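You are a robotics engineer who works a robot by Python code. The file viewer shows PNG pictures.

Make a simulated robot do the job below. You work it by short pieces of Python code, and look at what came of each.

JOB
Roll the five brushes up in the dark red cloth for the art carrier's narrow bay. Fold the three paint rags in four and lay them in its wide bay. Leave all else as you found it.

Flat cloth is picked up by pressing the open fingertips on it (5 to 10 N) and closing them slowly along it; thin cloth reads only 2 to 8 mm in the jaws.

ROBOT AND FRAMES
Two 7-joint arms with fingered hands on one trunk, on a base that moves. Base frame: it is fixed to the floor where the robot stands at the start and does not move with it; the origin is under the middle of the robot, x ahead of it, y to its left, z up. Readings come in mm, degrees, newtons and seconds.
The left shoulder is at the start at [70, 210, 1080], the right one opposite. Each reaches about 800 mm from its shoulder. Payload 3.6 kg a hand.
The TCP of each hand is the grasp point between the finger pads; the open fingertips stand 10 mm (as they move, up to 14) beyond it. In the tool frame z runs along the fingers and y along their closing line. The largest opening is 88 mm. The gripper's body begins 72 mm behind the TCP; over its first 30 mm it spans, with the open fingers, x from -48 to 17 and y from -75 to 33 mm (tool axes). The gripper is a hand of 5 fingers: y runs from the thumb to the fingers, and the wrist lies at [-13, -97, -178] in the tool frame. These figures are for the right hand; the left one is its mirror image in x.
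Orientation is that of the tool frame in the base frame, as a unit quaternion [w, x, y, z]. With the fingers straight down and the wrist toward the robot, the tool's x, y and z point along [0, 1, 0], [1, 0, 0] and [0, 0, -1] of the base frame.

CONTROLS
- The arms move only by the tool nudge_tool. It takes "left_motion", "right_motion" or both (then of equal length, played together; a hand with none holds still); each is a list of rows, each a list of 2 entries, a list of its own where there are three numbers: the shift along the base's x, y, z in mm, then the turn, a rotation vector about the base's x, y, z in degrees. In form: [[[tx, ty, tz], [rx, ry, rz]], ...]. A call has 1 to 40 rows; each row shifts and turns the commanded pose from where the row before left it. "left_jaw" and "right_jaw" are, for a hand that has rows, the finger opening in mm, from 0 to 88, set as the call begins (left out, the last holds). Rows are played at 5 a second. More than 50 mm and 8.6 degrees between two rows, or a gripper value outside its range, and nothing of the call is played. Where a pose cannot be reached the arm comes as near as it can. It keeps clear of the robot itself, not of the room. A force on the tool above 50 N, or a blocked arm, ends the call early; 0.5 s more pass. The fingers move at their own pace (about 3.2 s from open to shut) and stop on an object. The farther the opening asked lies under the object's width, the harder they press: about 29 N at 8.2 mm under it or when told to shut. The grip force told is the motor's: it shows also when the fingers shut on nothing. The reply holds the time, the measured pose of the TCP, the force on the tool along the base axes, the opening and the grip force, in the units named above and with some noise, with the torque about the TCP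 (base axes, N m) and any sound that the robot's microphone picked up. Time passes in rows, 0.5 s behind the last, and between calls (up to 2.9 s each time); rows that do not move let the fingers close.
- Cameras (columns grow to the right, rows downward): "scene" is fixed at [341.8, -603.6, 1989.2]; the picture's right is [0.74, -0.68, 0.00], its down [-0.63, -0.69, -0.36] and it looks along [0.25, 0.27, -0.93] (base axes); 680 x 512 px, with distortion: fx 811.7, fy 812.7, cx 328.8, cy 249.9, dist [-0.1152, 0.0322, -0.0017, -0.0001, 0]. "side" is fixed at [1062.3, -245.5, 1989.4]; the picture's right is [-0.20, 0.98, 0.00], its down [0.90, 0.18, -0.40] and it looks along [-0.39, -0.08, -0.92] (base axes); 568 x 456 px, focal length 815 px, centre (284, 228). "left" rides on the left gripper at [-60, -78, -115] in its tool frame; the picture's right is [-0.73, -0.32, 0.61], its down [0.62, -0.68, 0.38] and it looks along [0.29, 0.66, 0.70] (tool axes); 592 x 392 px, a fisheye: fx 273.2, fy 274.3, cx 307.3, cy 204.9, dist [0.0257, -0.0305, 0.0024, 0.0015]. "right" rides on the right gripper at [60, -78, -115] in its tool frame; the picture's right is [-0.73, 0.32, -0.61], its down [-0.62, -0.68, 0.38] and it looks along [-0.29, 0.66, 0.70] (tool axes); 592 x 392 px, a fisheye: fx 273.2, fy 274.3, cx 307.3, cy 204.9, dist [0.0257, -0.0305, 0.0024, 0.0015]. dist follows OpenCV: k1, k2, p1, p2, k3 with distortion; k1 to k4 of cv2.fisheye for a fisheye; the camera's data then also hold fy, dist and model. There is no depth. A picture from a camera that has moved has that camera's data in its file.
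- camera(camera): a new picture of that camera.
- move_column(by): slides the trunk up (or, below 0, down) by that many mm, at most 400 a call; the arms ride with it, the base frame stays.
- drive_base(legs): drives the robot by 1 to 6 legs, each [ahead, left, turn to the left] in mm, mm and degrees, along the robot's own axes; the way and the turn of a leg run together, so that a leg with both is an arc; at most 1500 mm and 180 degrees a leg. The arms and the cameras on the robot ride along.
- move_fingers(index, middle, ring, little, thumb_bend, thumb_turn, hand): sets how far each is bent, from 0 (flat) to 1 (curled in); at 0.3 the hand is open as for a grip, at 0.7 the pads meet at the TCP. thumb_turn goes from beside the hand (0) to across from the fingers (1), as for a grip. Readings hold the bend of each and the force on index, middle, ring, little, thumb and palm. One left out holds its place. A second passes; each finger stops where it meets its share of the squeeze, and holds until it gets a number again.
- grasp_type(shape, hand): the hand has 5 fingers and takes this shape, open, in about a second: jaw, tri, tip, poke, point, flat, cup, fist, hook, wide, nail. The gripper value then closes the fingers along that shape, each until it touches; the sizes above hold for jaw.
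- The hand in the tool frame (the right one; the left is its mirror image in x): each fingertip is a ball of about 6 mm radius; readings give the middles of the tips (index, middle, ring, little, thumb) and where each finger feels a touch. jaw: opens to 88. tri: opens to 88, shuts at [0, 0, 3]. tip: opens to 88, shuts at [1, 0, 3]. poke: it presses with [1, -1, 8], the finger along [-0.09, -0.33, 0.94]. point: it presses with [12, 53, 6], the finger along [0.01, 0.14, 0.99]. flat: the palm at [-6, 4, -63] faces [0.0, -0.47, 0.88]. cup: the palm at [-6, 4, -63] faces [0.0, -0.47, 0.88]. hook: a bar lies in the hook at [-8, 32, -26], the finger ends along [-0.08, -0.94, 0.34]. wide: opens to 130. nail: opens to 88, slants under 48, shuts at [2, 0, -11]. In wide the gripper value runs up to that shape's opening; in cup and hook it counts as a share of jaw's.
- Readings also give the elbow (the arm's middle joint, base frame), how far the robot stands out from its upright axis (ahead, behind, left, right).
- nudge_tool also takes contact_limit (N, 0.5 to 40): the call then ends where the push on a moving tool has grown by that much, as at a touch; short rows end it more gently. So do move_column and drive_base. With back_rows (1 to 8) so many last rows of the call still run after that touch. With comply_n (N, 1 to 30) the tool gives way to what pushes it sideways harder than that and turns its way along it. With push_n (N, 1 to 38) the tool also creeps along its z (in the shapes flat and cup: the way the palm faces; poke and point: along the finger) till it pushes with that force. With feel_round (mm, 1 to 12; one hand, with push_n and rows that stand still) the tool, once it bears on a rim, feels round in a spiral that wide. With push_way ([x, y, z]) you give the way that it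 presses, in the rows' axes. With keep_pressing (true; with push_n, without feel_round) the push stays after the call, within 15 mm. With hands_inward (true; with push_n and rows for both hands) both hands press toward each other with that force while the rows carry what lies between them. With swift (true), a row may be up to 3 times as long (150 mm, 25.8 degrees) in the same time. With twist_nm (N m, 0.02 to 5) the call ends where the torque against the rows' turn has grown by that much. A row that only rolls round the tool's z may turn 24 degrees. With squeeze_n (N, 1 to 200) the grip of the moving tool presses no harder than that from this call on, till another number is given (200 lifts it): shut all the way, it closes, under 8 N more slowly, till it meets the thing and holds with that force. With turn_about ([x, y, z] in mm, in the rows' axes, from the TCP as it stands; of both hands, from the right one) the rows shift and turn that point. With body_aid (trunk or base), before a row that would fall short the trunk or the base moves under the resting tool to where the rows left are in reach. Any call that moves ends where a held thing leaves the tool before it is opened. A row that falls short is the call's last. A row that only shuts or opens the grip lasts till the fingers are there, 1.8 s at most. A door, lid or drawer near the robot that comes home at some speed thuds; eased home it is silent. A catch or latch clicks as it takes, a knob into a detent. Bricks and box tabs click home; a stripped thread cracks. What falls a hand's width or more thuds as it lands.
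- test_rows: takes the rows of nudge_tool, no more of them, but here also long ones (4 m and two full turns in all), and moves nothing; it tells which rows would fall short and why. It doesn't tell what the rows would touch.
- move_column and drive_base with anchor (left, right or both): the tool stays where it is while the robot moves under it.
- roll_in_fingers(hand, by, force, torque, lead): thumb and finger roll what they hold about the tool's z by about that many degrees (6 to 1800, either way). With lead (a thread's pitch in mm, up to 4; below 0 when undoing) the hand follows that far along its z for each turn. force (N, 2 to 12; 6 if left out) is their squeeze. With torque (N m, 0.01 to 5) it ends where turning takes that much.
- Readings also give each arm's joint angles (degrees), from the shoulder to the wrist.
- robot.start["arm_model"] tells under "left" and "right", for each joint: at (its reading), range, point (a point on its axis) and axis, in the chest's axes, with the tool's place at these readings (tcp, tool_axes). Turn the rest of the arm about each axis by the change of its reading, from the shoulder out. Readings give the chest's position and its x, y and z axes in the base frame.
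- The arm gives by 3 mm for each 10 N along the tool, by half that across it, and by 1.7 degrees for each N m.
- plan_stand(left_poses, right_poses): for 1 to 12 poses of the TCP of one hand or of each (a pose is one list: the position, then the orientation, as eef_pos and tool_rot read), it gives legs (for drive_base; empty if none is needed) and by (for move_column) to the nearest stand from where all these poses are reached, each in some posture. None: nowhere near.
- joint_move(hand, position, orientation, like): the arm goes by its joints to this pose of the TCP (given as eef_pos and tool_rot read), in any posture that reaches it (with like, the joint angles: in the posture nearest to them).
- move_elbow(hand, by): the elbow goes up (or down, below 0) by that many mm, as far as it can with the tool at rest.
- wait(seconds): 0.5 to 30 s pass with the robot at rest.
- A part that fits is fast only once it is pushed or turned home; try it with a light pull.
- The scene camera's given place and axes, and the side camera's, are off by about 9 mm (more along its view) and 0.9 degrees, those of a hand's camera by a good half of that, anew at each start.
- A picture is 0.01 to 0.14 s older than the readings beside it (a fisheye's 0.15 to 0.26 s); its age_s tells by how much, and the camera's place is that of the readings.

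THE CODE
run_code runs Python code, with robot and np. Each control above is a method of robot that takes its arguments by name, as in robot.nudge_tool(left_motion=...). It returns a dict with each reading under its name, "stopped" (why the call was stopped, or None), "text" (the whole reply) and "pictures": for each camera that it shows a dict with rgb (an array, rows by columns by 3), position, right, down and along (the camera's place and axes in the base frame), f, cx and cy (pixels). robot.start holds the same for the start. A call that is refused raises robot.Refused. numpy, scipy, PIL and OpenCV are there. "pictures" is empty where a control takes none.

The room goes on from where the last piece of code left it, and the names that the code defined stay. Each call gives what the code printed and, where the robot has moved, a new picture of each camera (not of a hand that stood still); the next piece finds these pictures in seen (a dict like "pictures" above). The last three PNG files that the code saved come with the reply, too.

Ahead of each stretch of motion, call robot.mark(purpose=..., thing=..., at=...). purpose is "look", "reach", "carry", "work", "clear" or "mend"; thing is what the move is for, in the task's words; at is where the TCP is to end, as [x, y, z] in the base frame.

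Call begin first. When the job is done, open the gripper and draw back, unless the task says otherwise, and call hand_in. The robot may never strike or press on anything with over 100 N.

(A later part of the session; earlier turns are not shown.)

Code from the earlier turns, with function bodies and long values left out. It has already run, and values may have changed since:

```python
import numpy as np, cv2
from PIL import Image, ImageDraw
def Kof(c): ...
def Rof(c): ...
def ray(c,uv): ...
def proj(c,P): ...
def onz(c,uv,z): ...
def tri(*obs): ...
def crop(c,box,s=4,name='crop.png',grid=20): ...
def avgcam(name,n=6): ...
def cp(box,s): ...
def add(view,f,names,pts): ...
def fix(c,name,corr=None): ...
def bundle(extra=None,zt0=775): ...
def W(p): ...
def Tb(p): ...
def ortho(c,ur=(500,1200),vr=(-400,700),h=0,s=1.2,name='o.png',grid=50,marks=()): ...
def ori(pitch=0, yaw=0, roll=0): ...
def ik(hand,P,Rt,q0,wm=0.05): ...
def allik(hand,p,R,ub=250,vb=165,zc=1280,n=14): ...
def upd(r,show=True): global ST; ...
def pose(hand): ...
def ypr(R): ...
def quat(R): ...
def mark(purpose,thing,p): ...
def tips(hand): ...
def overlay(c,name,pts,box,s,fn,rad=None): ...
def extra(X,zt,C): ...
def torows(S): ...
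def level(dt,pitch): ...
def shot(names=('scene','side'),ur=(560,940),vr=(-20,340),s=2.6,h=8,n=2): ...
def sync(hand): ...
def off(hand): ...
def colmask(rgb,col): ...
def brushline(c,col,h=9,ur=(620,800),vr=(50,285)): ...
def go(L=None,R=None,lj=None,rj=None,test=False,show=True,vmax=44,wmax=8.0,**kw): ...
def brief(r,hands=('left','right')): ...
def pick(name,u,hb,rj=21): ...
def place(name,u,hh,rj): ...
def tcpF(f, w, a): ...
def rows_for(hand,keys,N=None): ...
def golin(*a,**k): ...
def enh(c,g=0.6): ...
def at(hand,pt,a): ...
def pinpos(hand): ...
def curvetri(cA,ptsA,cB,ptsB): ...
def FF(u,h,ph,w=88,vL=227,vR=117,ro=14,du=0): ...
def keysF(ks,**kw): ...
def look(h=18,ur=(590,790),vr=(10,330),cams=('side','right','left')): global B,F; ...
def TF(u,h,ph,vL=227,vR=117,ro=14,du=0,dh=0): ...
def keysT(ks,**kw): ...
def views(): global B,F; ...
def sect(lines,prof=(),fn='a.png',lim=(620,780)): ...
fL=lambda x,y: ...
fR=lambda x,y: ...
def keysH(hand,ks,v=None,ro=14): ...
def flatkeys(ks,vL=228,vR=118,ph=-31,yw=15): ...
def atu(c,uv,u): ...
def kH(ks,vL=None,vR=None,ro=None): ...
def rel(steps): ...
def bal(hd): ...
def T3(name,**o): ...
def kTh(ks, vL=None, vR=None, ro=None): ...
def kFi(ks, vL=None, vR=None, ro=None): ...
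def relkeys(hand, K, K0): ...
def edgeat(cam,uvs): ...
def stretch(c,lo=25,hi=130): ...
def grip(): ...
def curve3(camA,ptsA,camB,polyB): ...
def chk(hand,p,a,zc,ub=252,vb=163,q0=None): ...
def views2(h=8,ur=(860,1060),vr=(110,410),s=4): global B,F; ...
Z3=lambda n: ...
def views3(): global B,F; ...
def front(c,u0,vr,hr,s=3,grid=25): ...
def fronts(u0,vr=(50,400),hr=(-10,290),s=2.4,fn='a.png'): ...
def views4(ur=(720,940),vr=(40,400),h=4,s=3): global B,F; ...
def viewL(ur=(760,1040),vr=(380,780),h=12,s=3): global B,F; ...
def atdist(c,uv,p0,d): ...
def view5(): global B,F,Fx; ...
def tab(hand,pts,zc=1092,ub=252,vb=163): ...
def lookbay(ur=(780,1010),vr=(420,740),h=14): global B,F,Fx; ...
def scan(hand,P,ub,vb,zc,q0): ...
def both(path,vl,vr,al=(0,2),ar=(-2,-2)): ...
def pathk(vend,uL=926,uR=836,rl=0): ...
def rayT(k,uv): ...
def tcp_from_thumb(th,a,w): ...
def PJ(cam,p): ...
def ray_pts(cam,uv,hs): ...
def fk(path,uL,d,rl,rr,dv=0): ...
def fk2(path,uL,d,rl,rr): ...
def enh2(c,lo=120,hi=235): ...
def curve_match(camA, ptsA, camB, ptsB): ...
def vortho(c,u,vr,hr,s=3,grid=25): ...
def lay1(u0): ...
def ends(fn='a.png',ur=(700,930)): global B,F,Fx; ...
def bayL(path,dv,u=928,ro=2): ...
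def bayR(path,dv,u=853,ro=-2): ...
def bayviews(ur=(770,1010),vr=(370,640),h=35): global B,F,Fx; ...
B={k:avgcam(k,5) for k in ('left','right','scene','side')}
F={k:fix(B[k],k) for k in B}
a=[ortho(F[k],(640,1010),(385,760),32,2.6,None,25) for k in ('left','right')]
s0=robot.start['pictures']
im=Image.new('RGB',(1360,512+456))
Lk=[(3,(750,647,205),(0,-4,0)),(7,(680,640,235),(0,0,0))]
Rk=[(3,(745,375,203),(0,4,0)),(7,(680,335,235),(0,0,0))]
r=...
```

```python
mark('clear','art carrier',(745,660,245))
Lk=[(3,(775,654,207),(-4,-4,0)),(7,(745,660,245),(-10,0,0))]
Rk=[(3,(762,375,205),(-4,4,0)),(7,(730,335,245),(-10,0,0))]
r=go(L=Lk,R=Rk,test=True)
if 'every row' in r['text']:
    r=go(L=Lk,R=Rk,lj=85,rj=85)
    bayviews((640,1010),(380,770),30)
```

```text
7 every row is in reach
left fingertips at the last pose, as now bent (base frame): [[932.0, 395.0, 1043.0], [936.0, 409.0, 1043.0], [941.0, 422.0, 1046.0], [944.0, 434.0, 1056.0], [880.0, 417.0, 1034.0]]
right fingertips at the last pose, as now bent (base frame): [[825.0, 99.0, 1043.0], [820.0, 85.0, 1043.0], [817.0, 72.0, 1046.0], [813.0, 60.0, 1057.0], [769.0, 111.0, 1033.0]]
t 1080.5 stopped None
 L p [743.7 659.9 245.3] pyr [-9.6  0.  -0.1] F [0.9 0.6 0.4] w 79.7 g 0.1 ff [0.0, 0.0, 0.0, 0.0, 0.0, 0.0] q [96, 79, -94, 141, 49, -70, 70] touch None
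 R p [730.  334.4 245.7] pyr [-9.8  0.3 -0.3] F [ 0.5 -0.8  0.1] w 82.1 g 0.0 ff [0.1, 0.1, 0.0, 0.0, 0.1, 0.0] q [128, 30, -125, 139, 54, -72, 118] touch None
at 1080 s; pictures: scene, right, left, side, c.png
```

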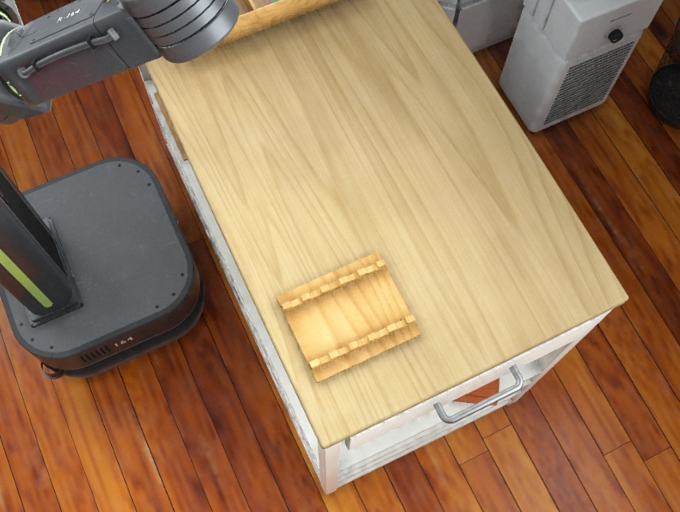

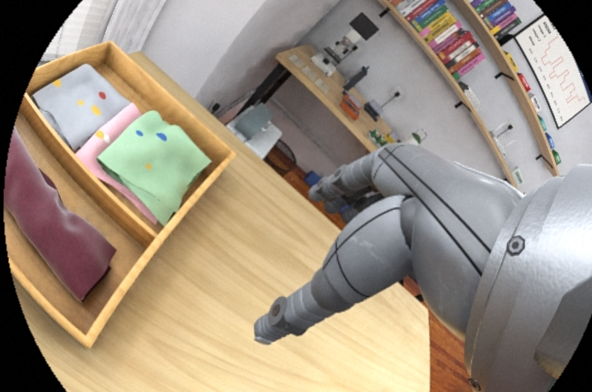

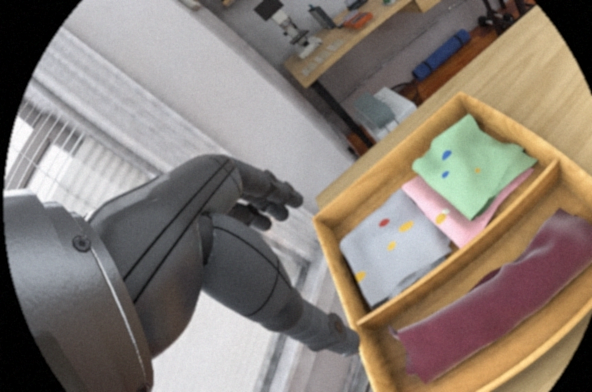

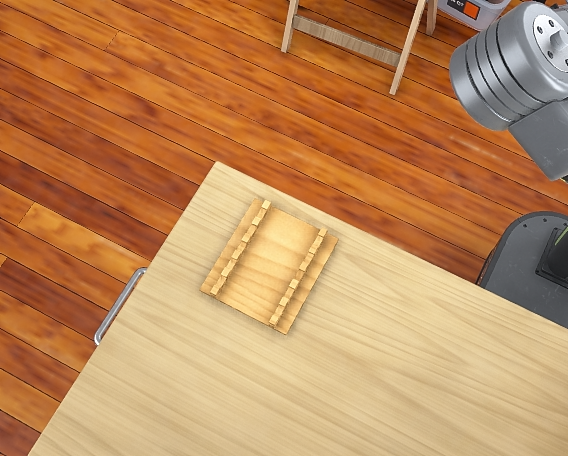

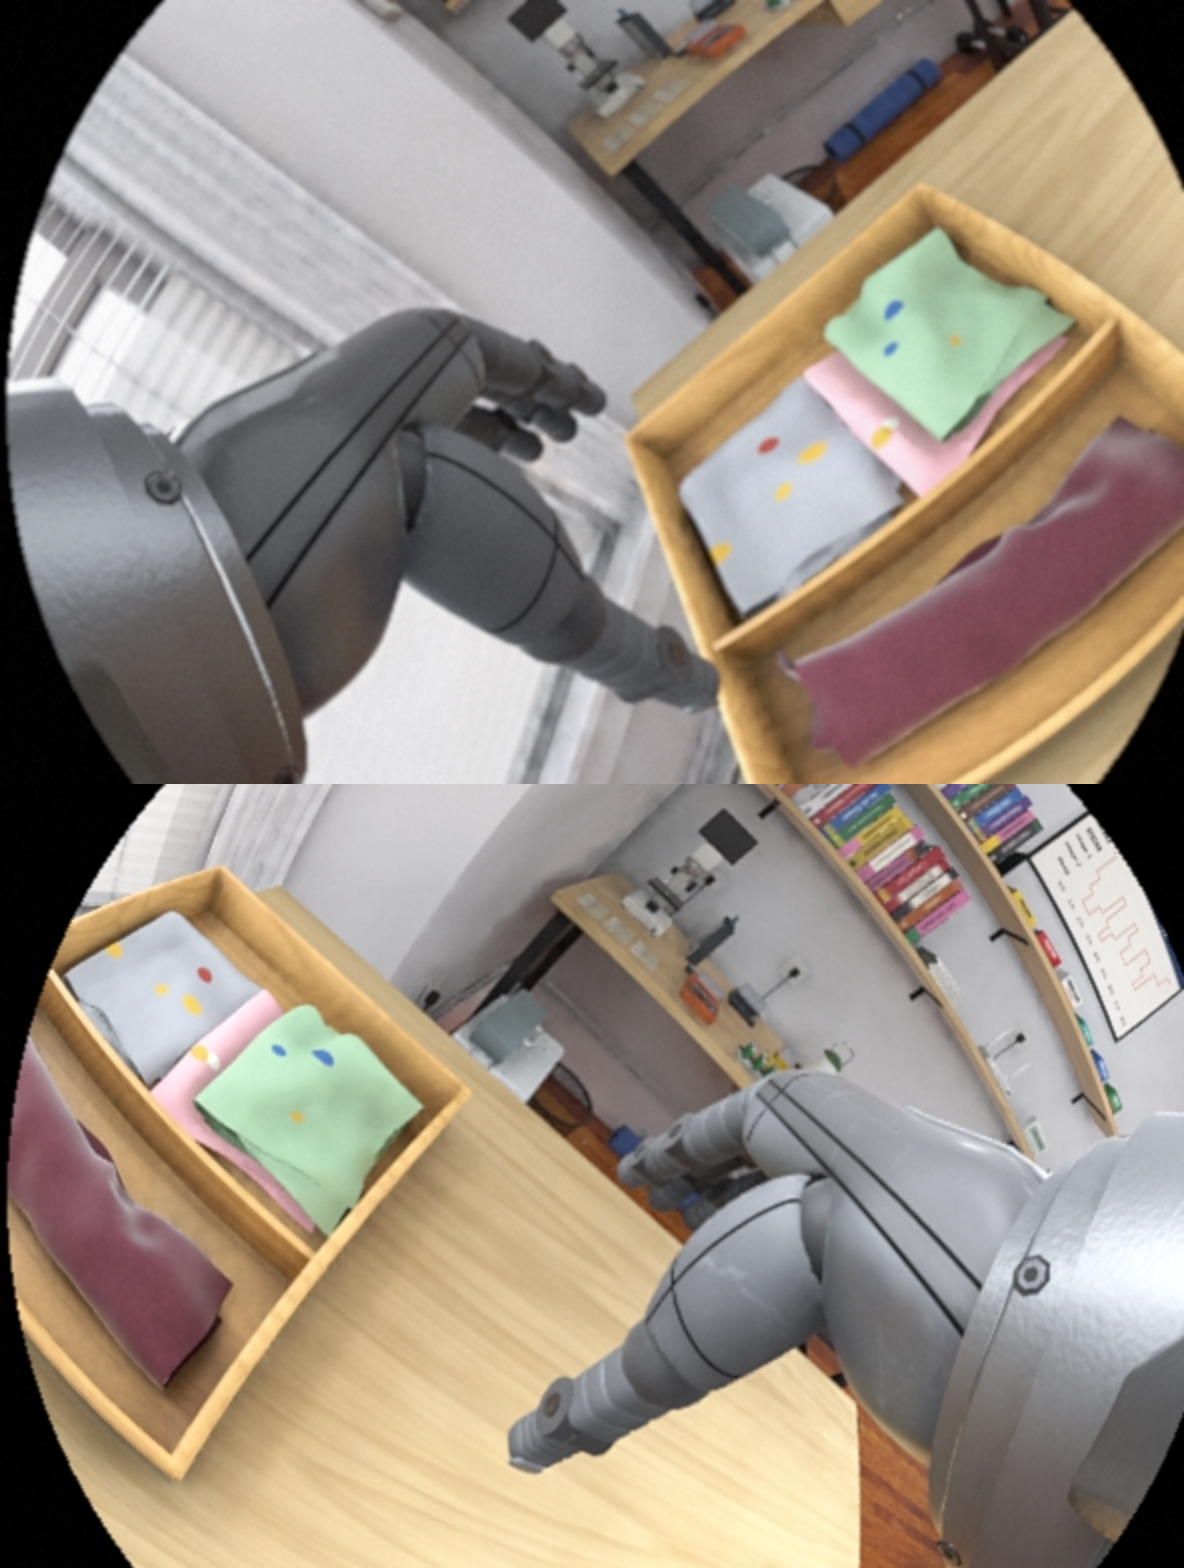

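Request:
hand_in()

```text
Handed in.
```

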